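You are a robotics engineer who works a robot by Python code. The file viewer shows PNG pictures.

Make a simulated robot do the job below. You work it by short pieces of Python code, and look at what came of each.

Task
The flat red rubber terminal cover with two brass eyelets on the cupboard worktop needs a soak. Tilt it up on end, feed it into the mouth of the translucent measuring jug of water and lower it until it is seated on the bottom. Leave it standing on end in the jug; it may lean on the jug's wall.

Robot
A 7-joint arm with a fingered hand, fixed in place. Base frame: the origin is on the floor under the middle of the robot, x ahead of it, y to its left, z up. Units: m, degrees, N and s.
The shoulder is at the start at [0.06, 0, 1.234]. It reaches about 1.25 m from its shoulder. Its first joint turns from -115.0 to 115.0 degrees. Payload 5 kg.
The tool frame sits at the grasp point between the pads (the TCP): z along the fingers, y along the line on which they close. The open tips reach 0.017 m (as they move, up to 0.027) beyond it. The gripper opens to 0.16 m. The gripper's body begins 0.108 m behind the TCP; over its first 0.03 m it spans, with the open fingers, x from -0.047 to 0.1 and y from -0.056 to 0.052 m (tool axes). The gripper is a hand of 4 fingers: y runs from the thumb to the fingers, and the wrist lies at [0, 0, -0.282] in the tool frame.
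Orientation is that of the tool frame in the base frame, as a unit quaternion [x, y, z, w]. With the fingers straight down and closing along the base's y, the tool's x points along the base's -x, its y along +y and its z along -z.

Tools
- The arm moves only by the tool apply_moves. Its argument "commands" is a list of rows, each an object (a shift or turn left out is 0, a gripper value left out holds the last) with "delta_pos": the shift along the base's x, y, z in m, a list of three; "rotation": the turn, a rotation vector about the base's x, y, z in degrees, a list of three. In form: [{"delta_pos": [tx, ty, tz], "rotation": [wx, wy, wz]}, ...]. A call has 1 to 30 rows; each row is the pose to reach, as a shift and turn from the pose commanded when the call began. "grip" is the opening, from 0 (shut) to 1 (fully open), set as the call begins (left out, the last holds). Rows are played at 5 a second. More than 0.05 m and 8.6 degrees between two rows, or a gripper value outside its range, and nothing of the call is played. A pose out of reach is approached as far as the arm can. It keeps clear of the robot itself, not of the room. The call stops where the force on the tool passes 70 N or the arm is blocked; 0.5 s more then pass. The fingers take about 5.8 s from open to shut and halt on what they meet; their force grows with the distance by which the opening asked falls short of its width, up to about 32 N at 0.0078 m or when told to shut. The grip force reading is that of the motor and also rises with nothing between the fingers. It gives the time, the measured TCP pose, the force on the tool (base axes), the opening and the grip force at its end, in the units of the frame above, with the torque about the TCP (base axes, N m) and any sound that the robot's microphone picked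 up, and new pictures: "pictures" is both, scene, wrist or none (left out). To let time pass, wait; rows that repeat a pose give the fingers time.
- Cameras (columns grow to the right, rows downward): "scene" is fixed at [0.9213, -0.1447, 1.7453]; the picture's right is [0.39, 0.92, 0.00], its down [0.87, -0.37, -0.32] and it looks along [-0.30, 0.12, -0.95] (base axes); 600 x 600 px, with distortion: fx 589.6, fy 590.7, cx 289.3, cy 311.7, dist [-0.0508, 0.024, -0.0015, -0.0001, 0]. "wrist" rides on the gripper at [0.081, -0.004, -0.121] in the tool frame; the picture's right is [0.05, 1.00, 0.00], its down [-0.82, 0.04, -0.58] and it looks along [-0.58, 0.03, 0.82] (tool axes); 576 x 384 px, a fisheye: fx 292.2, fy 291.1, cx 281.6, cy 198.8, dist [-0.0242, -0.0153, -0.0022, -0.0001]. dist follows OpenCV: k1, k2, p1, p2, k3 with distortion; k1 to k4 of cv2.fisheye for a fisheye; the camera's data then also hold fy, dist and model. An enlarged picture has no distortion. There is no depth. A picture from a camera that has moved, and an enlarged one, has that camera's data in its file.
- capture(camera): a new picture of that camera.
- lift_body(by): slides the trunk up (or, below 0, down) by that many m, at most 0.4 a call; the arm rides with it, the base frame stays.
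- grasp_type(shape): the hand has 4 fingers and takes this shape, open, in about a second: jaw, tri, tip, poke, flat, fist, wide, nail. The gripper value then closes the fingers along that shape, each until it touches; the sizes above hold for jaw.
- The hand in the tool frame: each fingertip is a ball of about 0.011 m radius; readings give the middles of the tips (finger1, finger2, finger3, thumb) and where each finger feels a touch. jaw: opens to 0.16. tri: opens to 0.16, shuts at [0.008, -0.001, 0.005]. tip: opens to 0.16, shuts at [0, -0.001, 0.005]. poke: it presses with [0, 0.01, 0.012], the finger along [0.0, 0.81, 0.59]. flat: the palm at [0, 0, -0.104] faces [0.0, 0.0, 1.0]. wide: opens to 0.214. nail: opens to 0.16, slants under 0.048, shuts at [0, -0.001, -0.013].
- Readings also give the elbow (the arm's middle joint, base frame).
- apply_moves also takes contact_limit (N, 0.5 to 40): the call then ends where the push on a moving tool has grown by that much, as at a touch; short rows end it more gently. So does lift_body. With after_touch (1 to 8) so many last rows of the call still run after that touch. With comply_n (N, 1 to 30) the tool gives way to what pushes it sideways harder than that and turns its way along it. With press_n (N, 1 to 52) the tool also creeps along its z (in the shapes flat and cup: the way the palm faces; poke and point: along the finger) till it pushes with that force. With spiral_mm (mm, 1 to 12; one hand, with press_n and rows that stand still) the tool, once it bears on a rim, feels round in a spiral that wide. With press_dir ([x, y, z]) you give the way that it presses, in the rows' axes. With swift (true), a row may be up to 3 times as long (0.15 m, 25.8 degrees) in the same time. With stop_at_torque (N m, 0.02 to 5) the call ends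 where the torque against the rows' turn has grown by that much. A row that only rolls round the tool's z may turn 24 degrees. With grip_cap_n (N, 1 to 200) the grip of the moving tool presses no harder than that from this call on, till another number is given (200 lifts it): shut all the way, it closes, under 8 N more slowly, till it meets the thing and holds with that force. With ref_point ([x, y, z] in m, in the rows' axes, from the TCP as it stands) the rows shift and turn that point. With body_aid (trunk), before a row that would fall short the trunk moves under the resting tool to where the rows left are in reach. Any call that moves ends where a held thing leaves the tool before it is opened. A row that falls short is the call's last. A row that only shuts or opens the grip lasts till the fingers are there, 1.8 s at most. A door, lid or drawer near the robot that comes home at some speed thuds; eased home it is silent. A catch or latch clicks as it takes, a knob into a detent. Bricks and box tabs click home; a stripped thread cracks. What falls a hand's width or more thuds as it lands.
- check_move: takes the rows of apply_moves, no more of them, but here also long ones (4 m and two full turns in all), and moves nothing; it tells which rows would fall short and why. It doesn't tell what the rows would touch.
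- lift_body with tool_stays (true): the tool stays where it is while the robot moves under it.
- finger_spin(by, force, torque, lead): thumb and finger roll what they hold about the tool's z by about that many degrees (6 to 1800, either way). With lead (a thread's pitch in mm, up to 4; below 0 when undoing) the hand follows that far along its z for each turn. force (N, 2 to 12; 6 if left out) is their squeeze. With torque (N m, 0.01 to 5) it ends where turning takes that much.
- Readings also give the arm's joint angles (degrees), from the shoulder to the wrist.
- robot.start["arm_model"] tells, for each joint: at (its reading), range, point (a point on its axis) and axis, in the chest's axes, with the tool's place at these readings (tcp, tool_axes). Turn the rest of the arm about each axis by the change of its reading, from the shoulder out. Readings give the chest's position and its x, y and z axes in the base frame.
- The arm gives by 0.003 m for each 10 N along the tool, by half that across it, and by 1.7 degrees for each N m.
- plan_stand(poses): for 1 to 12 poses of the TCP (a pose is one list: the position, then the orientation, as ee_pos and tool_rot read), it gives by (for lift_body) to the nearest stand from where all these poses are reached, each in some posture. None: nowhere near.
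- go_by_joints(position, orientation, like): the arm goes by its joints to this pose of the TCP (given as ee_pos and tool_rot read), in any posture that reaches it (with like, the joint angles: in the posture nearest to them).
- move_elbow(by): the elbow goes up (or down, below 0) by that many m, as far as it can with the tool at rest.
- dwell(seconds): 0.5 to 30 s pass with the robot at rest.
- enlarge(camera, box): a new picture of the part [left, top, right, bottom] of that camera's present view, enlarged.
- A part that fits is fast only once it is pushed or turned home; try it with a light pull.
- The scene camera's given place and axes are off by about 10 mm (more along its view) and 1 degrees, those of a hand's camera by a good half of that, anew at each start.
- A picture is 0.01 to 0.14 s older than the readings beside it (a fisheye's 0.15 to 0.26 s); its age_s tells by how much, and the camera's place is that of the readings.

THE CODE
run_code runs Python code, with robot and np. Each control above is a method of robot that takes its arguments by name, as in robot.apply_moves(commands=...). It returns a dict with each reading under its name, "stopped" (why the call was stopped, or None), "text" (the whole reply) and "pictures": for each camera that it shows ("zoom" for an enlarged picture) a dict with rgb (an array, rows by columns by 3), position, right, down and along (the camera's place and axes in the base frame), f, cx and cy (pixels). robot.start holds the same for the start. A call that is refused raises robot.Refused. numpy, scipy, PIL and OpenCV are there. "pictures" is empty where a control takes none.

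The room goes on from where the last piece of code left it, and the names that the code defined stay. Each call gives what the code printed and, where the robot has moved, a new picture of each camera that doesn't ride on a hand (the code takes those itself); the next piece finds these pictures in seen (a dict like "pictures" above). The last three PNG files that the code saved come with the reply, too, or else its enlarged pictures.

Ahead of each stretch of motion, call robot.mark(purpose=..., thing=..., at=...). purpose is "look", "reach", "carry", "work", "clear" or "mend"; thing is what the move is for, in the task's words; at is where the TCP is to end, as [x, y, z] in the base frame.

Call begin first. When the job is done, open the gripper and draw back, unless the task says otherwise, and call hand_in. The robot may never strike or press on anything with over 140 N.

Request:
begin()

```text
The code runs in /workdir/runs/start0.
time: 0.0
ee_pos: [0.5742, -0.2779, 1.1344]
tool_rot: [0.0, 1.0, 0.0, 0.0]
ft_force: [-0.9, 0.2, -0.3]
torque: [0.02, -0.03, 0.02]
grip_width: 0.1602
grip_force: 0.1
shape: jaw
fingertips: [[0.0295, 0.0896, 0.0076], [0.0002, 0.0893, 0.0072], [-0.0296, 0.0898, 0.0067], [0.0002, -0.0926, 0.0042]]
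joint angles: [33.3, 20.0, 5.9, 111.5, -2.7, 48.6, -115.9]
elbow: [0.2375, -0.1133, 1.6888]
trunk travel left (down, up): [-0.589, 0.401]
chest position: [-0.0007, -0.0004, 1.233]
chest axes: [[1.0, -0.0002, -0.0001], [0.0002, 1.0, 0.0], [0.0001, 0.0, 1.0]]
at 0 s; pictures: scene
```

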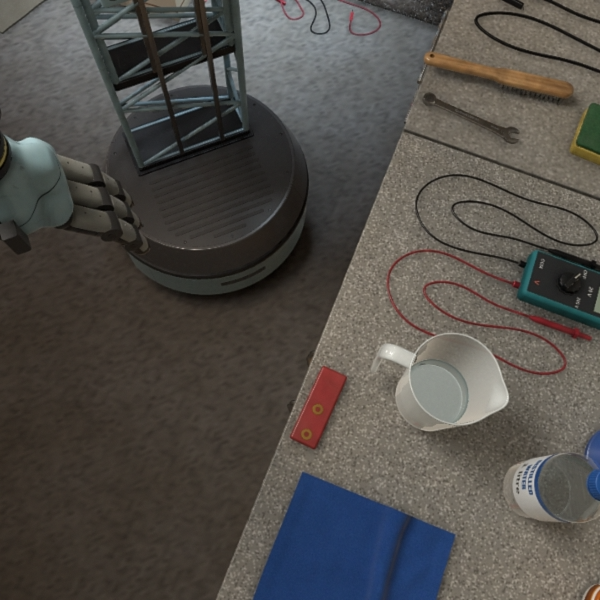

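```python
import json
print({k:(v if k not in('pictures',) else list(v)) for k,v in robot.start.items()})
from PIL import Image
def save(p,n): Image.fromarray(p['rgb']).save(n)
s=robot.start['pictures']['scene']; print({k:v for k,v in s.items() if k!='rgb'})
z=robot.enlarge(camera='scene',box=[270,350,380,460]); z1=z['pictures']['zoom']; save(z1,'z1.png'); print({k:v for k,v in z1.items() if k!='rgb'})
z=robot.enlarge(camera='scene',box=[360,305,520,465]); z2=z['pictures']['zoom']; save(z2,'z2.png'); print({k:v for k,v in z2.items() if k!='rgb'})
w=robot.capture(camera='wrist'); w0=w['pictures']['wrist']; save(w0,'w0.png'); print({k:v for k,v in w0.items() if k!='rgb'})
```

```text
{'stopped': None, 'text': 'time: 0.0\nee_pos: [0.5742, -0.2779, 1.1344]\ntool_rot: [0.0, 1.0, 0.0, 0.0]\nft_force: [-0.9, 0.2, -0.3]\ntorque: [0.02, -0.03, 0.02]\ngrip_width: 0.1602\ngrip_force: 0.1\nshape: jaw\nfingertips: [[0.0295, 0.0896, 0.0076], [0.0002, 0.0893, 0.0072], [-0.0296, 0.0898, 0.0067], [0.0002, -0.0926, 0.0042]]\njoint angles: [33.3, 20.0, 5.9, 111.5, -2.7, 48.6, -115.9]\nelbow: [0.2375, -0.1133, 1.6888]\ntrunk travel left (down, up): [-0.589, 0.401]\nchest position: [-0.0007, -0.0004, 1.233]\nchest axes: [[1.0, -0.0002, -0.0001], [0.0002, 1.0, 0.0], [0.0001, 0.0, 1.0]]', 'time': 0.0, 'ee_pos': [0.5742, -0.2779, 1.1344], 'tool_rot': [0.0, 1.0, 0.0, 0.0], 'ft_force': [-0.9, 0.2, -0.3], 'torque': [0.02, -0.03, 0.02], 'grip_width': 0.1602, 'grip_force': 0.1, 'shape': 'jaw', 'fingertips': [[0.0295, 0.0896, 0.0076], [0.0002, 0.0893, 0.0072], [-0.0296, 0.0898, 0.0067], [0.0002, -0.0926, 0.0042]], 'joint angles': [33.3, 20.0, 5.9, 111.5, -2.7, 48.6, -115.9], 'elbow': [0.2375, -0.1133, 1.6888], 'trunk travel left (down, up)': [-0.589, 0.401], 'chest position': [-0.0007, -0.0004, 1.233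], 'chest axes': [[1.0, -0.0002, -0.0001], [0.0002, 1.0, 0.0], [0.0001, 0.0, 1.0]], 'pictures': ['scene', 'wrist'], 'arm_model': {'at': [33.25, 19.99, 5.91, 111.51, -2.67, 48.63, -115.92], 'range': [[-112.0, 112.0], [-18.0, 155.0], [-147.0, 147.0], [2.0, 147.0], [-164.0, 164.0], [-115.0, 115.0], [-172.0, 172.0]], 'point': [[0.0599, 0.0, -0.0999], [0.0599, 0.0, 0.0001], [0.1027, -0.028, 0.1408], [0.2388, -0.1119, 0.4545], [0.3631, -0.1746, 0.3895], [0.5746, -0.2774, 0.1824], [0.5746, -0.2774, 0.1124]], 'axis': [[0.0001, 0.0, -1.0], [0.5483, 0.8363, 0.0], [0.2858, -0.1874, 0.9398], [0.4646, 0.8848, 0.0352], [0.675, -0.3281, -0.6608], [0.4373, 0.8993, 0.0002], [0.0002, 0.0001, -1.0]], 'slides': [False, False, False, False, False, False, False], 'tcp': [0.5747, -0.2774, -0.0993], 'tool_axes': [[-1.0, 0.0002, -0.0002], [0.0002, 1.0, 0.0001], [0.0002, 0.0001, -1.0]]}}
{'position': array([ 0.9213, -0.1447,  1.7453]), 'right': array([0.3878, 0.9217, 0.    ]), 'down': array([ 0.8728, -0.3673, -0.3214]), 'along': array([-0.2962,  0.1247, -0.9469]), 'f': 589.6, 'cx': 289.3, 'cy': 311.7, 'fy': 590.7, 'dist': array([-0.0508,  0.024 , -0.0015, -0.0001,  0.    ]), 'model': 'radial', 'age_s': 0.08}
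{'position': array([ 0.9213, -0.1447,  1.7453]), 'right': array([0.3878, 0.9217, 0.    ]), 'down': array([ 0.8728, -0.3673, -0.3214]), 'along': array([-0.2962,  0.1247, -0.9469]), 'f': 3198.2, 'cx': 105.1, 'cy': -207.6, 'age_s': 0.08}
{'position': array([ 0.9213, -0.1447,  1.7453]), 'right': array([0.3878, 0.9217, 0.    ]), 'down': array([ 0.8728, -0.3673, -0.3214]), 'along': array([-0.2962,  0.1247, -0.9469]), 'f': 2175.6, 'cx': -261.2, 'cy': 26.3, 'age_s': 0.08}
{'position': array([ 0.4936, -0.283 ,  1.255 ]), 'right': array([-0.053 ,  0.9986, -0.0014]), 'down': array([0.8168, 0.0441, 0.5753]), 'along': array([ 0.5746,  0.0294, -0.8179]), 'f': 292.2, 'cx': 281.6, 'cy': 198.8, 'fy': 291.1, 'dist': array([-0.0242, -0.0153, -0.0022, -0.0001]), 'model': 'fisheye', 'age_s': 0.214}
at 0 s; pictures: z1.png, z2.png, w0.png
```

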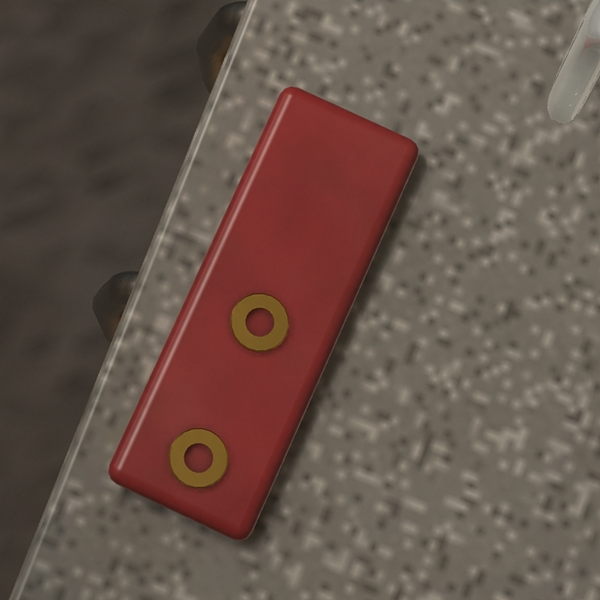

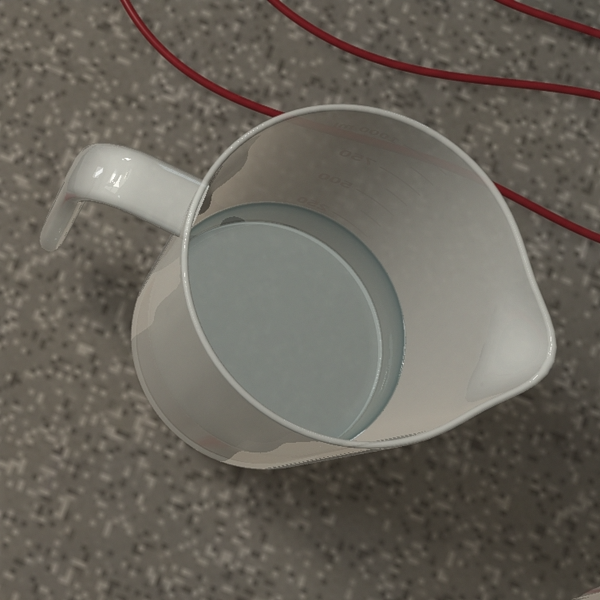

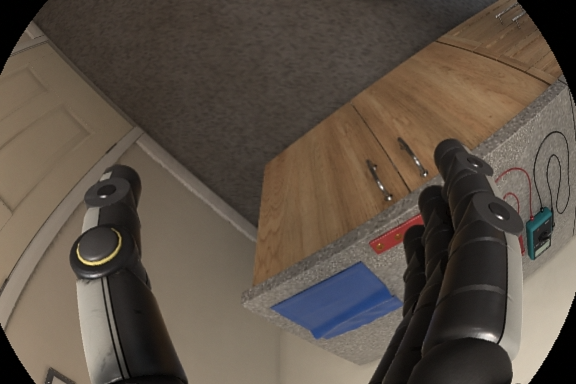

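```python
import cv2
from scipy.spatial.transform import Rotation as R
def ray(p,u,v):
    fx=p['f']; fy=p.get('fy',fx)
    K=np.array([[fx,0,p['cx']],[0,fy,p['cy']],[0,0,1.]])
    pt=np.array([[[u,v]]],float)
    m=p.get('model')
    if m=='fisheye': n=cv2.fisheye.undistortPoints(pt,K,np.array(p['dist'],float))[0,0]
    elif m=='radial': n=cv2.undistortPoints(pt,K,np.array(p['dist'],float))[0,0]
    else: n=[(u-p['cx'])/fx,(v-p['cy'])/fy]
    d=n[0]*np.array(p['right'])+n[1]*np.array(p['down'])+np.array(p['along'])
    return np.array(p['position'],float),d/np.linalg.norm(d)
def onz(p,u,v,z):
    o,d=ray(p,u,v); return o+d*(z-o[2])/d[2]
def proj(p,X):
    X=np.atleast_2d(X)-np.array(p['position'])
    c=np.stack([X@np.array(p['right']),X@np.array(p['down']),X@np.array(p['along'])],1)
    fx=p['f']; fy=p.get('fy',fx)
    K=np.array([[fx,0,p['cx']],[0,fy,p['cy']],[0,0,1.]])
    m=p.get('model')
    if m=='fisheye': return cv2.fisheye.projectPoints(c[None],np.zeros(3),np.zeros(3),K,np.array(p['dist'],float))[0][0]
    return cv2.projectPoints(c,np.zeros(3),np.zeros(3),K,np.array(p['dist'],float) if m else None)[0][:,0]
def tri(rays):
    A=np.zeros((3,3));b=np.zeros(3)
    for o,d in rays:
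        M=np.eye(3)-np.outer(d,d);A+=M;b+=M@o
    X=np.linalg.solve(A,b)
    return X,[np.linalg.norm(np.cross(X-o,d)) for o,d in rays]
np.set_printoptions(precision=4,suppress=True)
z=robot.enlarge(camera='wrist',box=[330,190,450,310]); wz1=z['pictures']['zoom']; save(wz1,'wz1.png'); print({k:v for k,v in wz1.items() if k!='rgb'},wz1['rgb'].shape)
z=robot.enlarge(camera='wrist',box=[240,200,420,380]); wz2=z['pictures']['zoom']; save(wz2,'wz2.png'); print({k:v for k,v in wz2.items() if k!='rgb'})
z=robot.enlarge(camera='scene',box=[230,350,480,600]); z3=z['pictures']['zoom']; save(z3,'z3.png'); print({k:v for k,v in z3.items() if k!='rgb'})
```

```text
{'position': array([ 0.4936, -0.283 ,  1.255 ]), 'right': array([-0.053 ,  0.9986, -0.0014]), 'down': array([0.8168, 0.0441, 0.5753]), 'along': array([ 0.5746,  0.0294, -0.8179]), 'f': 1069.7, 'cx': -179.2, 'cy': 55.9, 'age_s': 0.214} (576, 576, 3)
{'position': array([ 0.4936, -0.283 ,  1.255 ]), 'right': array([-0.053 ,  0.9986, -0.0014]), 'down': array([0.8168, 0.0441, 0.5753]), 'along': array([ 0.5746,  0.0294, -0.8179]), 'f': 706.4, 'cx': 126.9, 'cy': -3.1, 'age_s': 0.214}
{'position': array([ 0.9213, -0.1447,  1.7453]), 'right': array([0.3878, 0.9217, 0.    ]), 'down': array([ 0.8728, -0.3673, -0.3214]), 'along': array([-0.2962,  0.1247, -0.9469]), 'f': 1389.3, 'cx': 142.2, 'cy': -90.3, 'age_s': 0.08}
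at 0 s; pictures: wz1.png, wz2.png, z3.png
```

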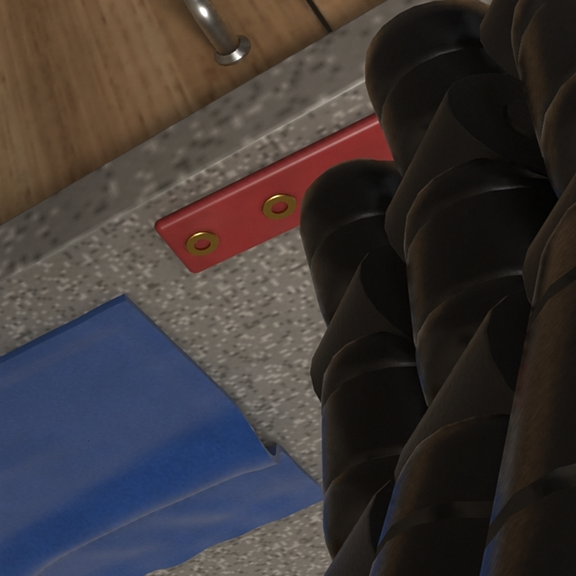

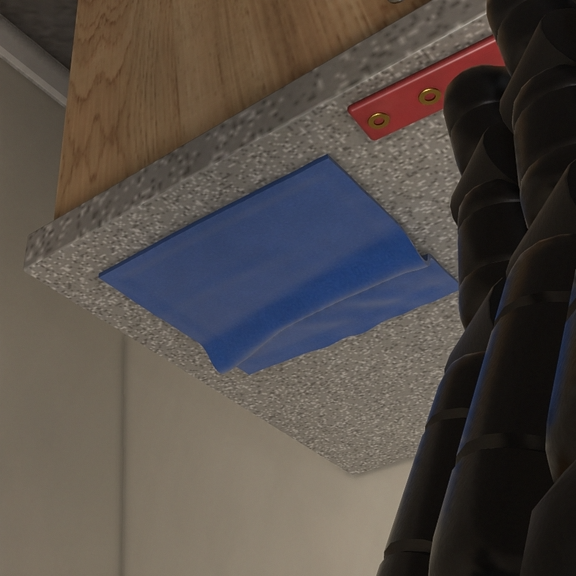

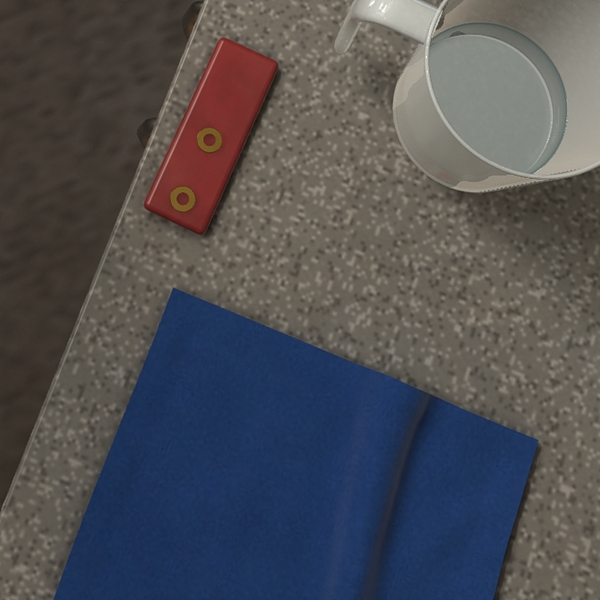

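```python
print(tri([ray(z1,198.5,457.5),ray(wz1,202.5,243)]))
print(tri([ray(z1,259.5,322),ray(wz1,279.5,206.5)]))
print(tri([ray(z3,174,289),ray(wz1,125,295)]))
print(tri([ray(z3,432,394),ray(wz1,276,447)]))
for zt in (0.89,0.90,0.91):
    print(zt)
    c=[onz(z1,u,v,zt+0.008) for u,v in[(285,84),(421,143),(247,543),(106,479)]]
    print(np.array(c),[np.linalg.norm(c[i]-c[(i+1)%4]) for i in range(4)])
    print('edge',onz(z1,255,0,zt),onz(z1,18,600,zt))
```

```text
(array([ 0.8368, -0.0855,  0.9013]), [np.float64(0.0037290497899188316), np.float64(0.0037290497899187575)])
(array([ 0.8112, -0.0571,  0.9024]), [np.float64(0.0041857993544402745), np.float64(0.004185799354440393)])
(array([ 0.8821, -0.1103,  0.8931]), [np.float64(0.0032545379501385764), np.float64(0.0032545379501386622)])
(array([0.9951, 0.0013, 0.8955]), [np.float64(0.006107352102102867), np.float64(0.006107352102102821)])
0.89
[[ 0.7522 -0.0205  0.898 ]
 [ 0.7814  0.0067  0.898 ]
 [ 0.8598 -0.0789  0.898 ]
 [ 0.8306 -0.1062  0.898 ]] [np.float64(0.039873263670063934), np.float64(0.11612671682174955), np.float64(0.040016145070964966), np.float64(0.1161675477073254)]
edge [ 0.7257 -0.0174  0.89  ] [ 0.8494 -0.139   0.89  ]
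0.9
[[ 0.7542 -0.022   0.908 ]
 [ 0.783   0.0049  0.908 ]
 [ 0.8606 -0.0797  0.908 ]
 [ 0.8317 -0.1067  0.908 ]] [np.float64(0.03940267162863741), np.float64(0.1147561666409193), np.float64(0.03954386671535347), np.float64(0.11479651563241304)]
edge [ 0.7279 -0.0189  0.9   ] [ 0.8503 -0.1391  0.9   ]
0.91
[[ 0.7562 -0.0235  0.918 ]
 [ 0.7847  0.0031  0.918 ]
 [ 0.8613 -0.0805  0.918 ]
 [ 0.8328 -0.1072  0.918 ]] [np.float64(0.038932079587210934), np.float64(0.113385616460089), np.float64(0.039071588359741866), np.float64(0.11342548355750062)]
edge [ 0.7302 -0.0204  0.91  ] [ 0.8511 -0.1391  0.91  ]
at 0 s; pictures: none, as the robot has not moved
```

```python
from scipy.optimize import least_squares
zt=0.893
rim=[(185,250),(190,215),(207,178),(235,145),(275,118),(335,105),(385,113),(430,132),(470,162),(192,310),(215,360),(255,405),(300,432),(350,444),(395,442)]
base=[(132,335),(137,375),(155,412),(185,443),(220,461),(255,468)]
def circ(P):
    f=lambda q:np.linalg.norm(P[:,:2]-q[:2],axis=1)-q[2]
    r=least_squares(f,[*P[:,:2].mean(0),0.05]);return r.x,np.abs(r.fun).max()
print('base',circ(np.array([onz(z2,u,v,zt) for u,v in base])))
for h in (0.1,0.11,0.12,0.13,0.14,0.15,0.16):
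    print(h,circ(np.array([onz(z2,u,v,zt+h) for u,v in rim])), onz(z2,548,368,zt+h), onz(z2,100,165,zt+h))
inb=[(200,231),(250,222),(300,232),(345,264),(372,305),(381,350),(372,395),(350,430)]
print('inner',circ(np.array([onz(z2,u,v,zt+0.004) for u,v in inb])))
wat=[(215,212),(265,202),(320,213),(365,247),(395,290),(405,340),(395,390),(370,425)]
for h in (0.02,0.03,0.04,0.05): print('water',h,circ(np.array([onz(z2,u,v,zt+h) for u,v in wat])))
z=robot.enlarge(camera='scene',box=[400,400,600,600]); z4=z['pictures']['zoom']; save(z4,'z4.png')
z=robot.enlarge(camera='scene',box=[0,100,200,300]); z5=z['pictures']['zoom']; save(z5,'z5.png')
z=robot.enlarge(camera='scene',box=[280,410,330,460]); z6=z['pictures']['zoom']; save(z6,'z6.png')
```

```text
base (array([0.8561, 0.1019, 0.047 ]), np.float64(7.247183429986981e-05))
0.1 (array([0.854 , 0.1188, 0.0604]), np.float64(0.0007904898310234845)) [0.9101 0.1644 0.993 ] [0.7843 0.0531 0.993 ]
0.11 (array([0.8549, 0.1153, 0.0596]), np.float64(0.0007799821902694792)) [0.9102 0.1603 1.003 ] [0.7861 0.0504 1.003 ]
0.12 (array([0.8558, 0.1118, 0.0587]), np.float64(0.0007694745495153213)) [0.9104 0.1562 1.013 ] [0.7879 0.0478 1.013 ]
0.13 (array([0.8567, 0.1083, 0.0579]), np.float64(0.0007589669088443468)) [0.9105 0.1521 1.023 ] [0.7898 0.0452 1.023 ]
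0.14 (array([0.8576, 0.1048, 0.0571]), np.float64(0.0007484592681423832)) [0.9107 0.148  1.033 ] [0.7916 0.0425 1.033 ]
0.15 (array([0.8585, 0.1013, 0.0563]), np.float64(0.0007379516273632175)) [0.9108 0.1439 1.043 ] [0.7934 0.0399 1.043 ]
0.16 (array([0.8594, 0.0978, 0.0555]), np.float64(0.0007274439866403262)) [0.911  0.1398 1.053 ] [0.7952 0.0373 1.053 ]
inner (array([0.855 , 0.1043, 0.048 ]), np.float64(0.00031536984989668365))
water 0.02 (array([0.8545, 0.1077, 0.0501]), np.float64(0.0004976737630658021))
water 0.03 (array([0.8553, 0.1047, 0.0495]), np.float64(0.000491694263283958))
water 0.04 (array([0.8561, 0.1016, 0.0489]), np.float64(0.0004857147635678738))
water 0.05 (array([0.8569, 0.0986, 0.0483]), np.float64(0.00047973526383119497))
at 0 s; pictures: z4.png, z5.png, z6.png
```

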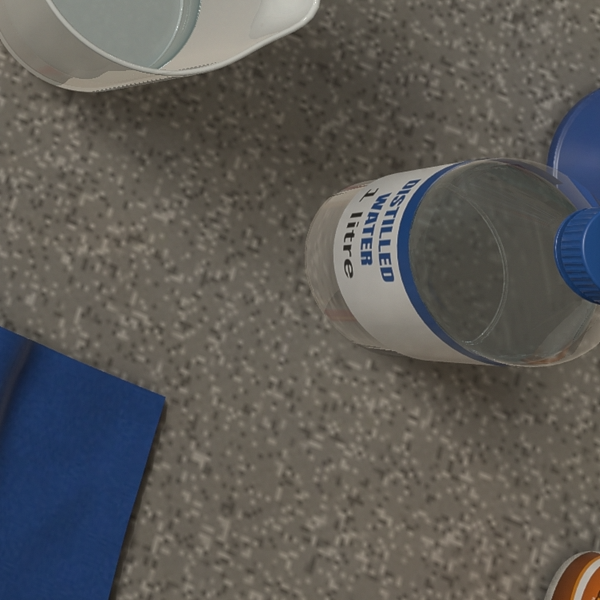

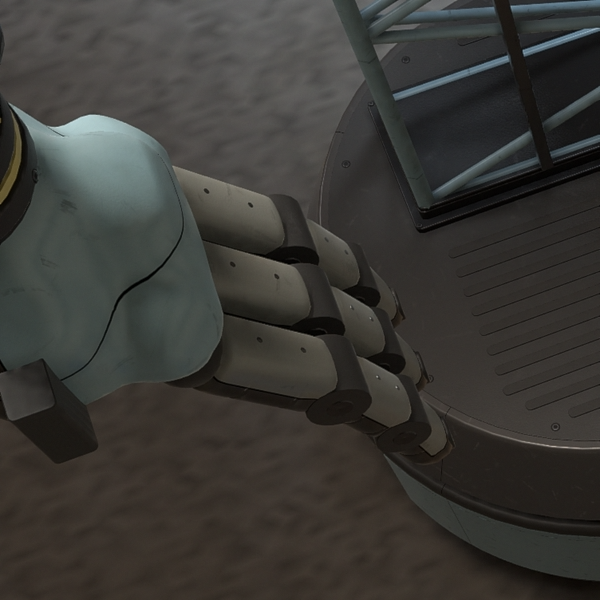

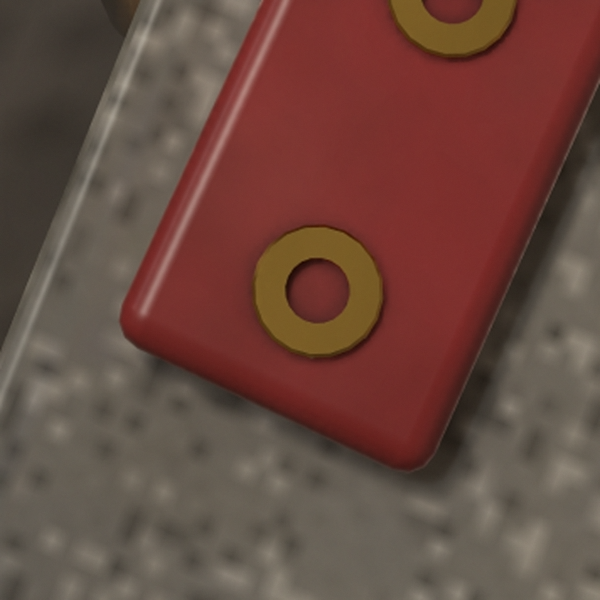

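```python
z=robot.enlarge(camera='wrist',box=[360,215,410,265]); wz3=z['pictures']['zoom']; save(wz3,'wz3.png'); print({k:v for k,v in wz3.items() if k!='rgb'})
im=Image.fromarray(np.clip((w0['rgb']/255.)**0.55*255,0,255).astype('uint8')).resize((1152,768),Image.LANCZOS); im.save('w0b.png')
z=robot.enlarge(camera='scene',box=[300,355,360,415]); z7=z['pictures']['zoom']; save(z7,'z7.png')
```

```text
{'position': array([ 0.4936, -0.283 ,  1.255 ]), 'right': array([-0.053 ,  0.9986, -0.0014]), 'down': array([0.8168, 0.0441, 0.5753]), 'along': array([ 0.5746,  0.0294, -0.8179]), 'f': 2148.7, 'cx': -527.6, 'cy': -42.3, 'age_s': 0.214}
at 0 s; pictures: wz3.png, w0b.png, z7.png
```

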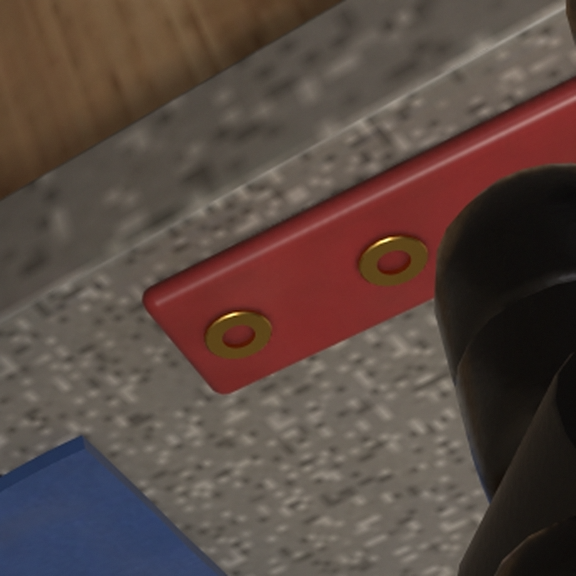

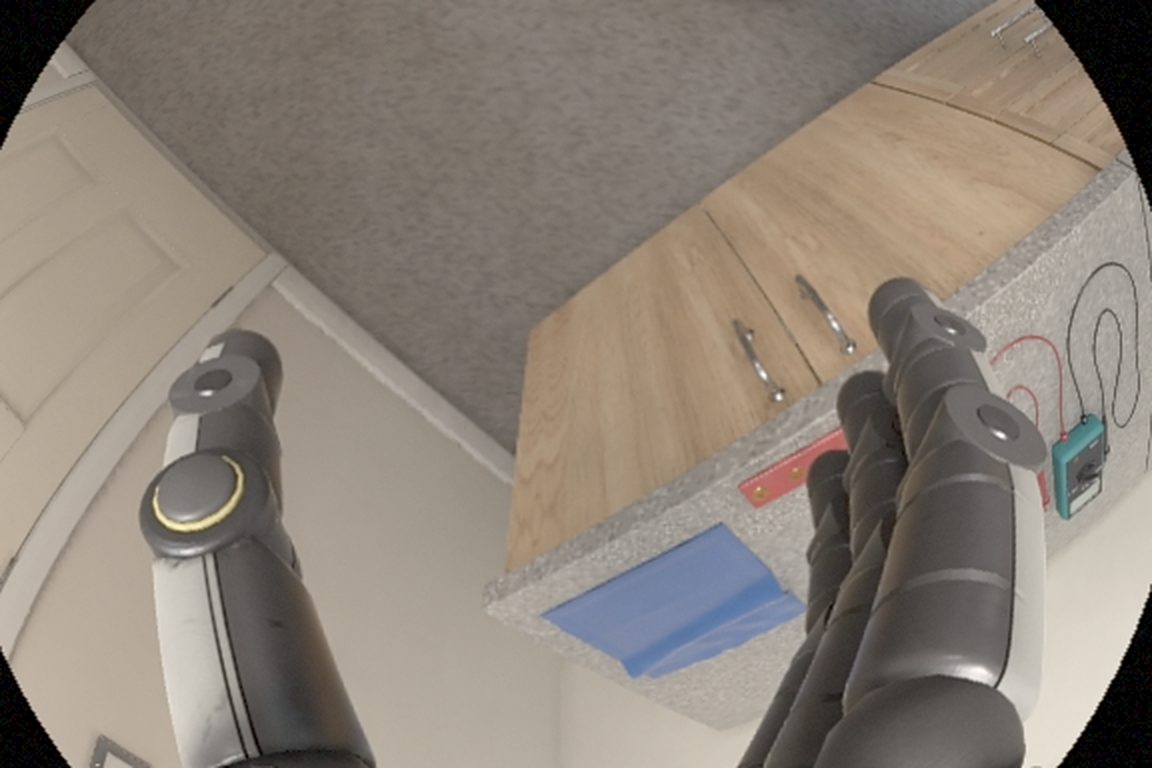

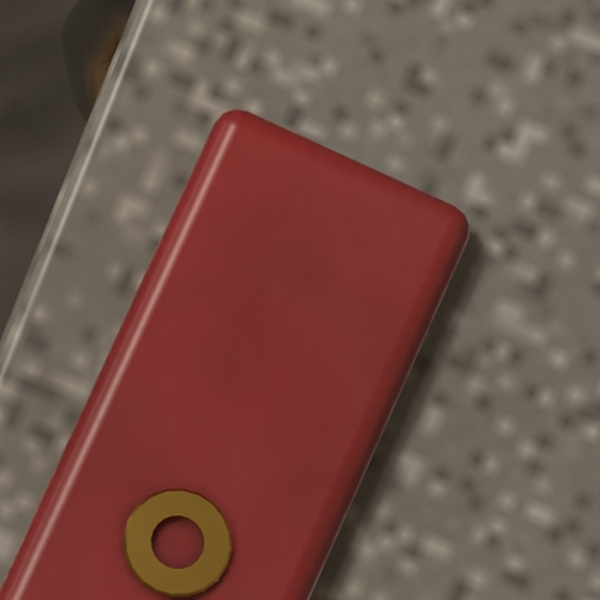

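```python
zm=0.897
c=np.array([onz(z1,u,v,zm) for u,v in[(285,84),(421,143),(247,543),(106,479)]])
e=(c[2]+c[3]-c[0]-c[1]);e/=np.linalg.norm(e); nb=np.array([-e[1],e[0],0]); print(c,c.mean(0),e,nb,np.degrees(np.arctan2(e[1],e[0])))
a=[onz(wz3,u,v,zm)@nb for u,v in [(200,264),(400,164),(560,84)]]; b=[onz(wz3,u,v,zm)@nb for u,v in [(240,389),(330,348),(430,302)]]
print(a,b,np.mean(b)-np.mean(a)); d=ray(wz3,300,280)[1]; print(d,np.degrees(np.arctan2(-d[2],d@nb)))
d=ray(z1,260,320)[1]; print(d,np.degrees(np.arctan2(-d[2],d@nb)))
P0=np.array(robot.start['ee_pos']);R0=R.from_quat(robot.start['tool_rot'])
def tool_pt(p,u,v,x,P,Rr):
    o,d=ray(p,u,v); o=Rr.inv().apply(o-P); d=Rr.inv().apply(d); return o+d*(x-o[0])/d[0]
for n,(u,v,x) in dict(tD=(212,382,0.013),tP=(195,487,0.016),fD=(951,325,0.042),fP=(998,421,0.044)).items(): print(n,tool_pt(w0,u/2,v/2,x,P0,R0))
print(proj(w0,P0+R0.apply(robot.start['fingertips']))*2)
print(proj(z5,P0+R0.apply(robot.start['fingertips'])))
# bottle
print('bottle base',onz(z4,305,255,zt))
print(circ(np.array([onz(z4,u,v,zt+0.005) for u,v in [(345,190),(318,210),(305,255),(315,295),(345,335)]])))
for h in (0.2,0.23,0.26): print(onz(s,603,487,zt+h))
print('cloth',onz(z3,174,289,zt),onz(z3,538,440,zt))
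print('meter',onz(s,520,295,zt),onz(s,535,250,zt),'lead',onz(s,388,280,zt))
```

```text
[[ 0.752  -0.0204  0.897 ]
 [ 0.7812  0.0069  0.897 ]
 [ 0.8598 -0.0788  0.897 ]
 [ 0.8305 -0.1062  0.897 ]] [ 0.8059 -0.0496  0.897 ] [ 0.6754 -0.7374  0.    ] [0.7374 0.6754 0.    ] -47.51212674986263
[np.float64(0.5369134230555713), np.float64(0.5380222404827979), np.float64(0.5388545556853346)] [np.float64(0.5789871254835239), np.float64(0.5800063677094284), np.float64(0.5809711976998331)] 0.042058157223027304
[ 0.6254  0.3887 -0.6766] 43.07291909112263
[-0.1315  0.1072 -0.9855] 91.42901497800976
tD [ 0.013  -0.082  -0.0243]
tP [ 0.016  -0.0653 -0.0604]
fD [ 0.042   0.0729 -0.035 ]
fP [ 0.044   0.0582 -0.0695]
[[901.6464 295.6162]
 [871.0677 385.0522]
 [841.9484 462.9252]
 [239.0194 362.3412]]
[[396.1391 346.3199]
 [418.0622 407.3797]
 [442.8838 470.3382]
 [-41.2626 572.2905]]
bottle base [1.0086 0.1437 0.893 ]
(array([1.0276, 0.1756, 0.0388]), np.float64(0.0006122192011543959))
[1.0323 0.1755 1.093 ]
[1.0272 0.1608 1.123 ]
[1.0221 0.146  1.153 ]
cloth [ 0.8809 -0.1072  0.893 ] [1.0388 0.0522 0.893 ]
meter [0.7686 0.3083 0.893 ] [0.7114 0.3693 0.893 ] lead [0.6664 0.1294 0.893 ]
at 0 s; pictures: none, as the robot has not moved
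```

```python
C0=c.mean(0)
G=C0+0.03*e; G[2]=0.895
def Rdown(yaz):  # z down, y at azimuth yaz
    return R.from_euler('z',yaz-90,degrees=True)*R.from_quat([0,1,0,0])
def Raxes(y,z):
    y=np.array(y,float);z=np.array(z,float);return R.from_matrix(np.stack([np.cross(y,z),y,z],1))
Rh=Raxes([0,0,1],[np.cos(np.radians(45.5)),np.sin(np.radians(45.5)),0])
print(robot.plan_stand(poses=[[*G,*Rdown(42.5).as_quat()],[0.795,-0.113,0.895,*Rdown(-44.5).as_quat()],[0.78,-0.128,0.895,*Rh.as_quat()],[0.74,-0.168,0.895,*Rh.as_quat()],[0.857,0.102,1.18,*Rdown(90).as_quat()],[0.857,0.102,1.0,*Rdown(90).as_quat()]])['text'])
robot.mark(purpose='reach',thing='red rubber terminal cover',at=[float(x) for x in G])
r=robot.grasp_type(shape='nail'); print(r['text'])
```

```text
by: 0.0
time: 0.9
ee_pos: [0.5743, -0.2777, 1.1344]
tool_rot: [0.0, 1.0, 0.0, 0.0]
ft_force: [0.1, -0.1, 0.0]
torque: [0.03, 0.01, -0.01]
grip_width: 0.1602
grip_force: 0.2
shape: nail
fingertips: [[0.0299, 0.1227, -0.0142], [0.0002, 0.0893, 0.0072], [-0.0302, 0.1229, -0.0143], [0.0, -0.0935, 0.004]]
joint angles: [33.3, 20.0, 5.9, 111.5, -2.7, 48.6, -115.9]
elbow: [0.2375, -0.1133, 1.6888]
trunk travel left (down, up): [-0.589, 0.401]
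chest position: [-0.0007, -0.0004, 1.233]
chest axes: [[1.0, 0.0001, -0.0001], [-0.0001, 1.0, 0.0], [0.0001, 0.0, 1.0]]
at 1 s; pictures: scene
```

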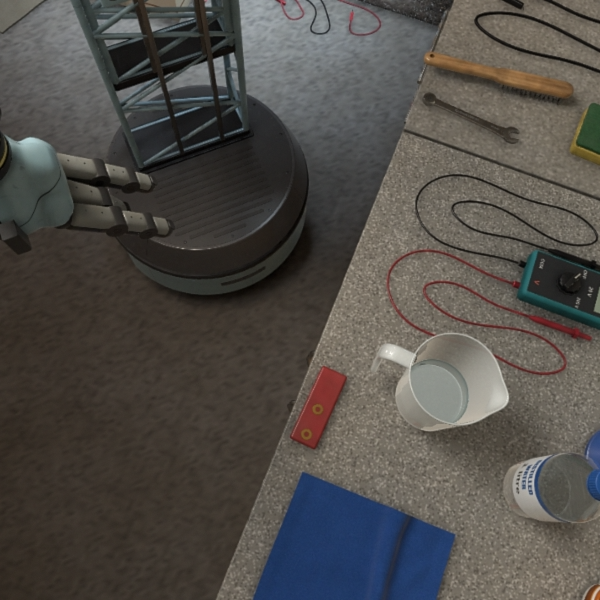

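```python
from scipy.spatial.transform import Slerp
from scipy.interpolate import CubicSpline, PchipInterpolator
st={'r':r}
def cur():
    return np.array(st['r']['ee_pos']),R.from_quat(st['r']['tool_rot'])
cmd={'P':np.array(robot.start['ee_pos']),'R':R.from_quat(robot.start['tool_rot'])}
def rows_for(poses):
    return [dict(delta_pos=[float(x) for x in P-cmd['P']],rotation=[float(x) for x in (Q*cmd['R'].inv()).as_rotvec(degrees=True)]) for P,Q in poses]
def ease(n):
    t=np.arange(1,n+1)/n; return 0.5*t+0.5*(3*t**2-2*t**3)
def line(P,Q=None,n=None,v=0.03,w=6.5):
    P=np.array(P,float); Q=cmd['R'] if Q is None else Q
    if n is None: n=int(max(2,np.ceil(np.linalg.norm(P-cmd['P'])/v),np.ceil(np.degrees((Q*cmd['R'].inv()).magnitude())/w)))
    sl=Slerp([0,1],R.concatenate([cmd['R'],Q]))
    return [(cmd['P']+(P-cmd['P'])*t,sl(min(t,1))) for t in ease(n)]
def brief(r):
    print('\n'.join(l for l in r['text'].split('\n') if not l.startswith(('chest','trunk'))))
def play(poses,sync=False,**kw):
    r=robot.apply_moves(commands=rows_for(poses),**kw); st['r']=r
    if r['stopped'] or sync: cmd['P'],cmd['R']=cur()
    else: cmd['P'],cmd['R']=np.array(poses[-1][0]),poses[-1][1]
    brief(r); return r
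def gam(p,n,g=0.7,k=1):
    im=Image.fromarray(np.clip((p['rgb']/255.)**g*255,0,255).astype('uint8'))
    if k!=1: im=im.resize((im.width*k,im.height*k),Image.LANCZOS)
    im.save(n)
def zoom(cam,box): return robot.enlarge(camera=cam,box=[int(b) for b in box])['pictures']['zoom']
def wrist(): return robot.capture(camera='wrist')['pictures']['wrist']
H1=G-0.035*nb; H1[2]=1.0
ps=line(H1,Rdown(42.5),n=18)
print(robot.check_move(commands=rows_for(ps))['text'])
r=play(ps,grip=0.30)
w1=wrist(); gam(w1,'w1.png',k=2); pose1=cur()
```

```text
every row is in reach
fingertips at the last pose, as now bent (base frame): [[0.871, 0.01, 1.014], [0.867, -0.034, 0.993], [0.912, -0.034, 1.014], [0.732, -0.158, 0.996]]
time: 5.0
ee_pos: [0.7998, -0.0946, 0.9988]
tool_rot: [0.403, 0.915, 0.001, -0.001]
ft_force: [-0.4, 0.0, 1.0]
torque: [0.01, 0.0, 0.0]
grip_width: 0.0487
grip_force: 0.1
shape: nail
fingertips: [[0.0296, 0.1253, -0.0148], [-0.0001, 0.0346, -0.0115], [-0.0304, 0.125, -0.0153], [0.0005, -0.0371, -0.0143]]
joint angles: [5.5, 44.1, -2.8, 88.7, 2.9, 47.3, -51.9]
elbow: [0.4353, -0.0393, 1.5626]
joints allow a turn about the tool's z of: [260.0, -160.0]
at 5 s; pictures: scene, w1.png
```

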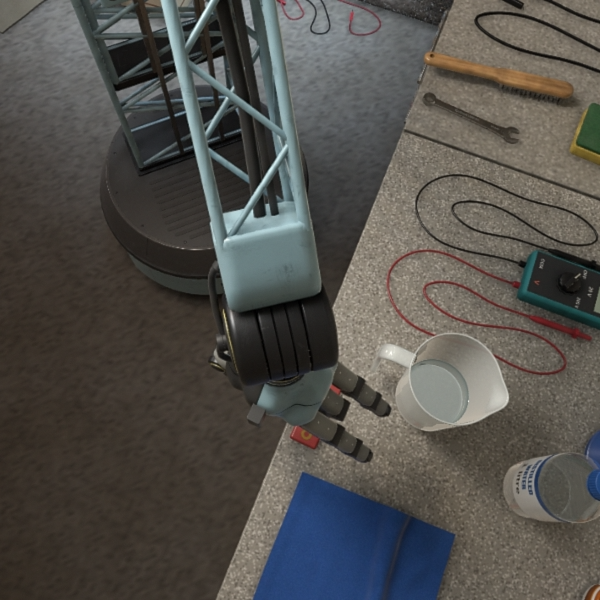

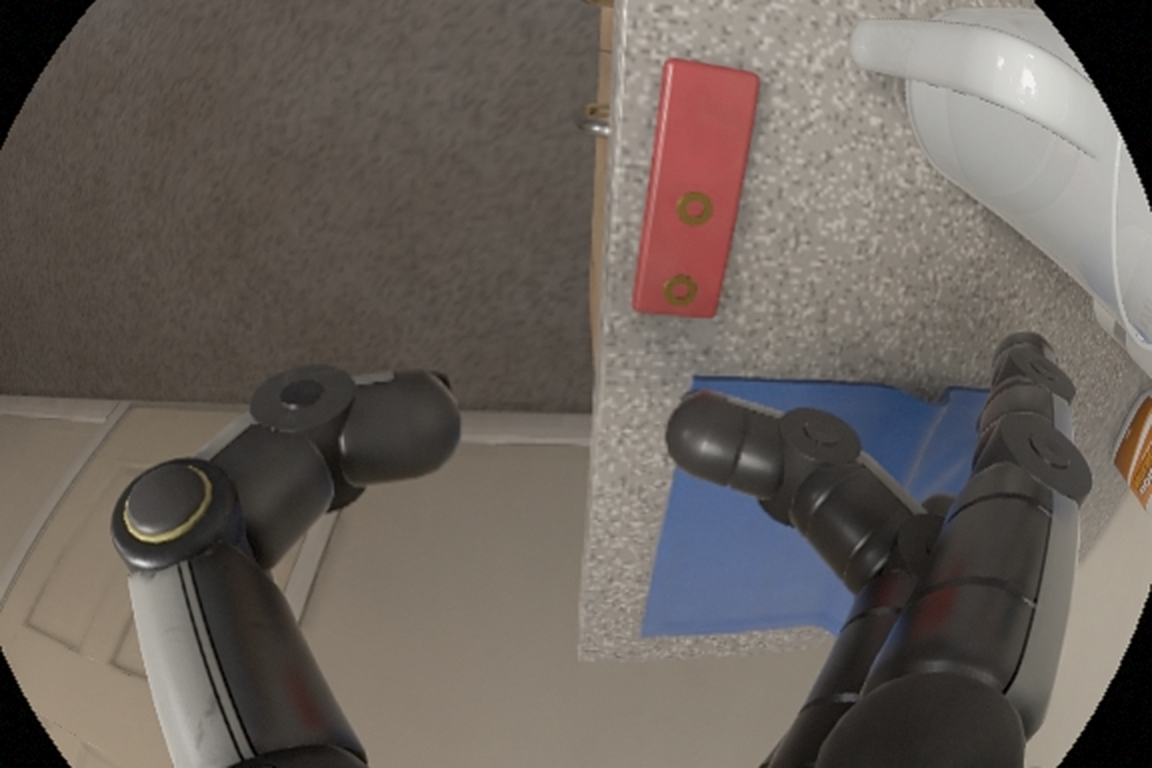

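```python
wa=zoom('wrist',[280,20,430,170]); gam(wa,'wa.png',1); print({k:v for k,v in wa.items() if k!='rgb'})
wb=zoom('wrist',[160,160,250,250]); gam(wb,'wb.png',0.55)
wc=zoom('wrist',[320,170,410,260]); gam(wc,'wc.png',0.55)
s1=seen['scene']; sz=zoom('scene',[300,360,410,470]); tips1=np.array(st['r']['fingertips'])
```

```text
{'position': array([ 0.7429, -0.0394,  1.1208]), 'right': array([0.7036, 0.7106, 0.0023]), 'down': array([ 0.5799, -0.576 ,  0.5761]), 'along': array([ 0.4108, -0.4041, -0.8173]), 'f': 799.7, 'cx': 19.4, 'cy': 655.2, 'age_s': 0.219}
at 5 s; pictures: wa.png, wb.png, wc.png
```

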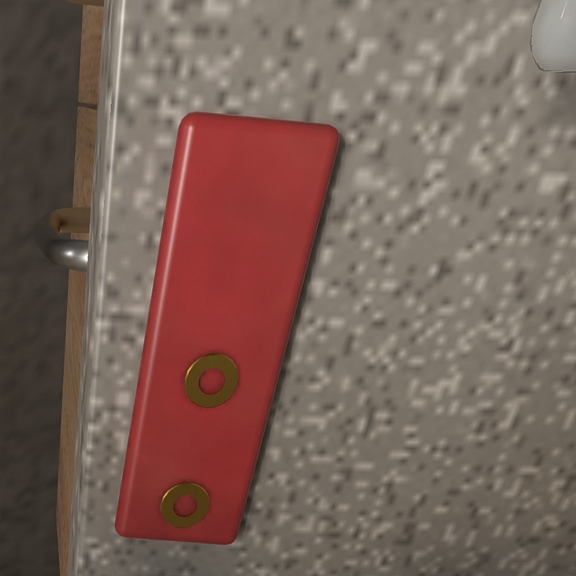

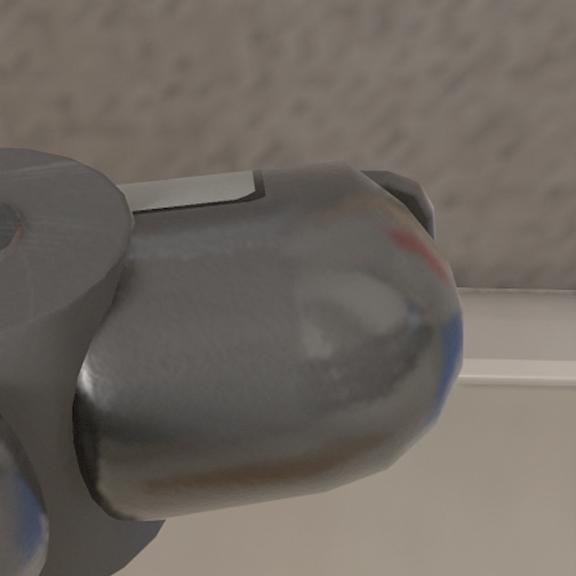

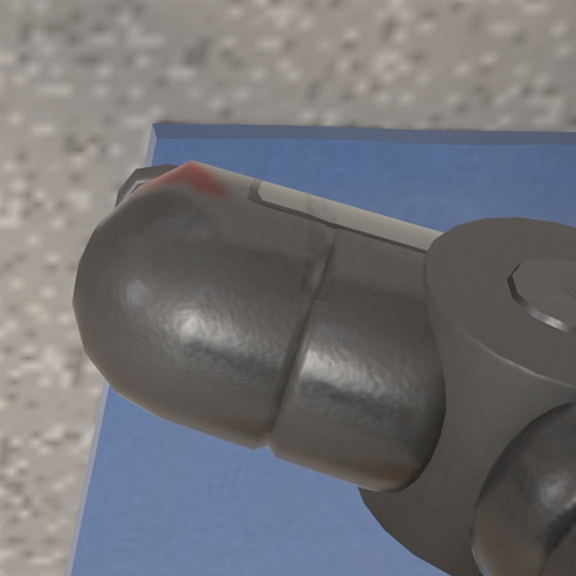

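```python
E1=[(z1,198.5,457.5),(wz3,238.5,335),(wa,184.5,504.5)]; E2=[(z1,259.5,322),(wz3,393.5,261),(wa,211.5,380.5)]
for E in (E1,E2):
    for idx in ((0,1),(0,2),(1,2),(0,1,2)): print(idx,tri([ray(*E[i]) for i in idx]))
P1,R1=pose1
print('thumb',proj(wb,P1+R1.apply(tips1[3])),'finger',proj(wc,P1+R1.apply(tips1[1])))
def sphere_dir(p,pts):
    D=np.array([ray(p,u,v)[1] for u,v in pts]); x=np.linalg.lstsq(D,np.ones(len(D)),rcond=None)[0]; n=np.linalg.norm(x); return x/n,np.arccos(1/n)
for p,pts,t in ((wb,[(360,170),(410,208),(445,258),(462,320),(458,380),(430,430),(385,468),(330,490)],tips1[3]),(wc,[(190,162),(140,186),(100,222),(78,265),(73,310),(83,352),(110,390),(155,418)],tips1[1])):
    d,a=sphere_dir(p,pts); o=p['position']; X=P1+R1.apply(t); L=np.linalg.norm(X-o)
    print(R1.inv().apply(o+d*L-P1),t,L*np.sin(a))
for zz in (0.895,0.9,0.905):
    cc=np.array([onz(wa,u,v,zz) for u,v in [(179,111),(342,125),(236,545),(113,536)]]); print(cc,[round(np.linalg.norm(cc[i]-cc[(i+1)%4]),4) for i in range(4)])
print(proj(sz,P1+R1.apply(tips1))); gam(sz,'sz.png')
```

```text
(0, 1) (array([ 0.8369, -0.0856,  0.9016]), [np.float64(0.0038330736188120404), np.float64(0.0038330736188118696)])
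(0, 2) (array([ 0.839 , -0.0777,  0.9169]), [np.float64(0.005952729695875186), np.float64(0.00595272969587517)])
(1, 2) (array([ 0.8586, -0.0779,  0.8807]), [np.float64(0.00020698579487405132), np.float64(0.00020698579487409626)])
(0, 1, 2) (array([ 0.8421, -0.0811,  0.8998]), [np.float64(0.006988049029652967), np.float64(0.006312957776929793), np.float64(0.009470074755960326)])
(0, 1) (array([ 0.8112, -0.0572,  0.9026]), [np.float64(0.00423546936992948), np.float64(0.0042354693699295206)])
(0, 2) (array([ 0.8139, -0.0511,  0.9274]), [np.float64(0.005140399568309319), np.float64(0.005140399568309346)])
(1, 2) (array([ 0.8328, -0.0476,  0.8806]), [np.float64(0.0003124559245895949), np.float64(0.000312455924589514)])
(0, 1, 2) (array([ 0.8167, -0.053 ,  0.9016]), [np.float64(0.007491956928918555), np.float64(0.006572745379958704), np.float64(0.009912130333264867)])
thumb [[293.7763 259.5757]] finger [[203.7152 217.28  ]]
[-0.0038 -0.0369 -0.0175] [ 0.0005 -0.0371 -0.0143] 0.013138156634462245
[-0.0053  0.0353 -0.0157] [-0.0001  0.0346 -0.0115] 0.011125749637469193
[[ 0.7721 -0.0152  0.895 ]
 [ 0.8013  0.0104  0.895 ]
 [ 0.8743 -0.0727  0.895 ]
 [ 0.8446 -0.0982  0.895 ]] [np.float64(0.0388), np.float64(0.1106), np.float64(0.0391), np.float64(0.1102)]
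[[ 0.7715 -0.0157  0.9   ]
 [ 0.8     0.0093  0.9   ]
 [ 0.8714 -0.072   0.9   ]
 [ 0.8424 -0.0969  0.9   ]] [np.float64(0.038), np.float64(0.1082), np.float64(0.0382), np.float64(0.1077)]
[[ 0.7709 -0.0162  0.905 ]
 [ 0.7988  0.0082  0.905 ]
 [ 0.8685 -0.0713  0.905 ]
 [ 0.8401 -0.0956  0.905 ]] [np.float64(0.0371), np.float64(0.1057), np.float64(0.0374), np.float64(0.1053)]
[[ 492.1408  330.7701]
 [  74.6437  285.0053]
 [ 391.7697  576.9257]
 [-206.1442  151.3957]]
at 5 s; pictures: sz.png
```

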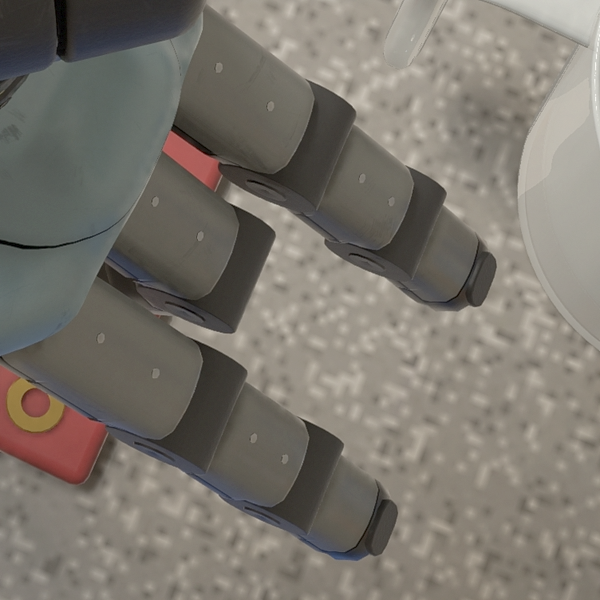

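```python
for p in (s,z1,z2,z3,z4,z5,z6,z7,sz,s1): p['cam']='s'
for p in (w0,wz1,wz2,wz3,w1,wa,wb,wc): p['cam']='w'
def zoom(cam,box):
    p=robot.enlarge(camera=cam,box=[int(b) for b in box])['pictures']['zoom']; p['cam']=cam[0]; return p
def wrist():
    p=robot.capture(camera='wrist')['pictures']['wrist']; p['cam']='w'; return p
cal={'s':np.zeros(6),'w':np.zeros(6)}
def fix(p,cal_=None):
    d=(cal_ or cal)[p['cam']]; M=np.stack([p['right'],p['down'],p['along']],1)
    U,_,Vt=np.linalg.svd(M); M=U@Vt
    M2=M@R.from_rotvec(d[3:]).as_matrix(); q=dict(p); q['position']=np.array(p['position'])+M@d[:3]
    q['right'],q['down'],q['along']=M2.T; return q
def camdir(p,u,v):
    d=ray(p,u,v)[1]; M=np.stack([p['right'],p['down'],p['along']],1); x=np.linalg.solve(M,d); return x/np.linalg.norm(x)
wd=zoom('wrist',[280,170,450,340]); gam(wd,'wd.png',1)
we=zoom('wrist',[340,30,520,210]); gam(we,'we.png',1)
known=[] # (pic,u,v,X,sigma_m)
for p,pts,t in ((wb,[(360,170),(410,208),(445,258),(462,320),(458,380),(430,430),(385,468),(330,490)],tips1[3]),(wc,[(190,162),(140,186),(100,222),(78,265),(73,310),(83,352),(110,390),(155,418)],tips1[1])):
    d,a=sphere_dir(p,pts); u,v=proj(p,p['position']+d)[0]; known.append((p,u,v,P1+R1.apply(t),0.0005))
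known+= [(sz,447,266,P1+R1.apply(tips1[0]),0.001),(sz,347,514,P1+R1.apply(tips1[2]),0.001)]
free=[(E1,0.0007),(E2,0.0007),([(z3,174,289),(wz3,82,436),(wc,155,124)],0.0015)]
plane=[]
def solve(zprior=None):
    def res(x):
        cl={'s':x[:6],'w':x[6:12]}; zt_=x[12]; cache={}
        def F(p):
            if id(p) not in cache: cache[id(p)]=fix(p,cl)
            return cache[id(p)]
        out=[x[:3]/np.array([0.007,0.007,0.012]),x[3:6]/np.radians(0.7),x[6:9]/0.004,x[9:12]/np.radians(0.45),[(zt_-0.885)/0.02]]
        if zprior: out.append([(zt_-zprior[0])/zprior[1]])
        for p,u,v,X,sg in known:
            o,d=ray(F(p),u,v); out.append(np.cross(X-o,d)/sg)
        for obs,sg in free:
            rs=[ray(F(p),u,v) for p,u,v in obs]; X,_=tri(rs)
            for o,d in rs: out.append(np.cross(X-o,d)/sg)
        for (pa,ua,va),(pb,ub,vb),sg in plane:
            out.append((onz(F(pa),ua,va,zt_)-onz(F(pb),ub,vb,zt_))[:2]/sg)
        return np.concatenate(out)
    rr=least_squares(res,np.r_[cal['s'],cal['w'],0.885],x_scale=0.01,loss='soft_l1',f_scale=2)
    cal['s'],cal['w']=rr.x[:6],rr.x[6:12]
    sd=np.sqrt(np.diag(np.linalg.inv(rr.jac.T@rr.jac)))
    print('s',cal['s'][:3],np.degrees(cal['s'][3:]),'w',cal['w'][:3],np.degrees(cal['w'][3:]),'zt',rr.x[12],sd[12],'rms',np.sqrt(np.mean(rr.fun**2)),np.abs(rr.fun).max())
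    return rr.x[12]
solve()
for obs,_ in free: print(tri([ray(fix(p),u,v) for p,u,v in obs]))
```

```text
s [0.0003 0.0004 0.0088] [-1.2685  0.8097 -0.2611] w [-0.0011 -0.0074  0.001 ] [-0.6083  0.2378 -0.6757] zt 0.885 0.02 rms 0.5649912719014053 1.848415735426397
(array([ 0.8545, -0.0756,  0.879 ]), [np.float64(0.0002391146884977553), np.float64(0.0002443530985044033), np.float64(0.00026711396821822015)])
(array([ 0.828 , -0.0461,  0.879 ]), [np.float64(0.00039055749512253215), np.float64(0.00027383565598195815), np.float64(0.0005659959556210931)])
(array([ 0.9008, -0.1015,  0.8715]), [np.float64(0.00046795228513889947), np.float64(0.000317770305150751), np.float64(0.0002068887456351964)])
at 5 s; pictures: wd.png, we.png
```

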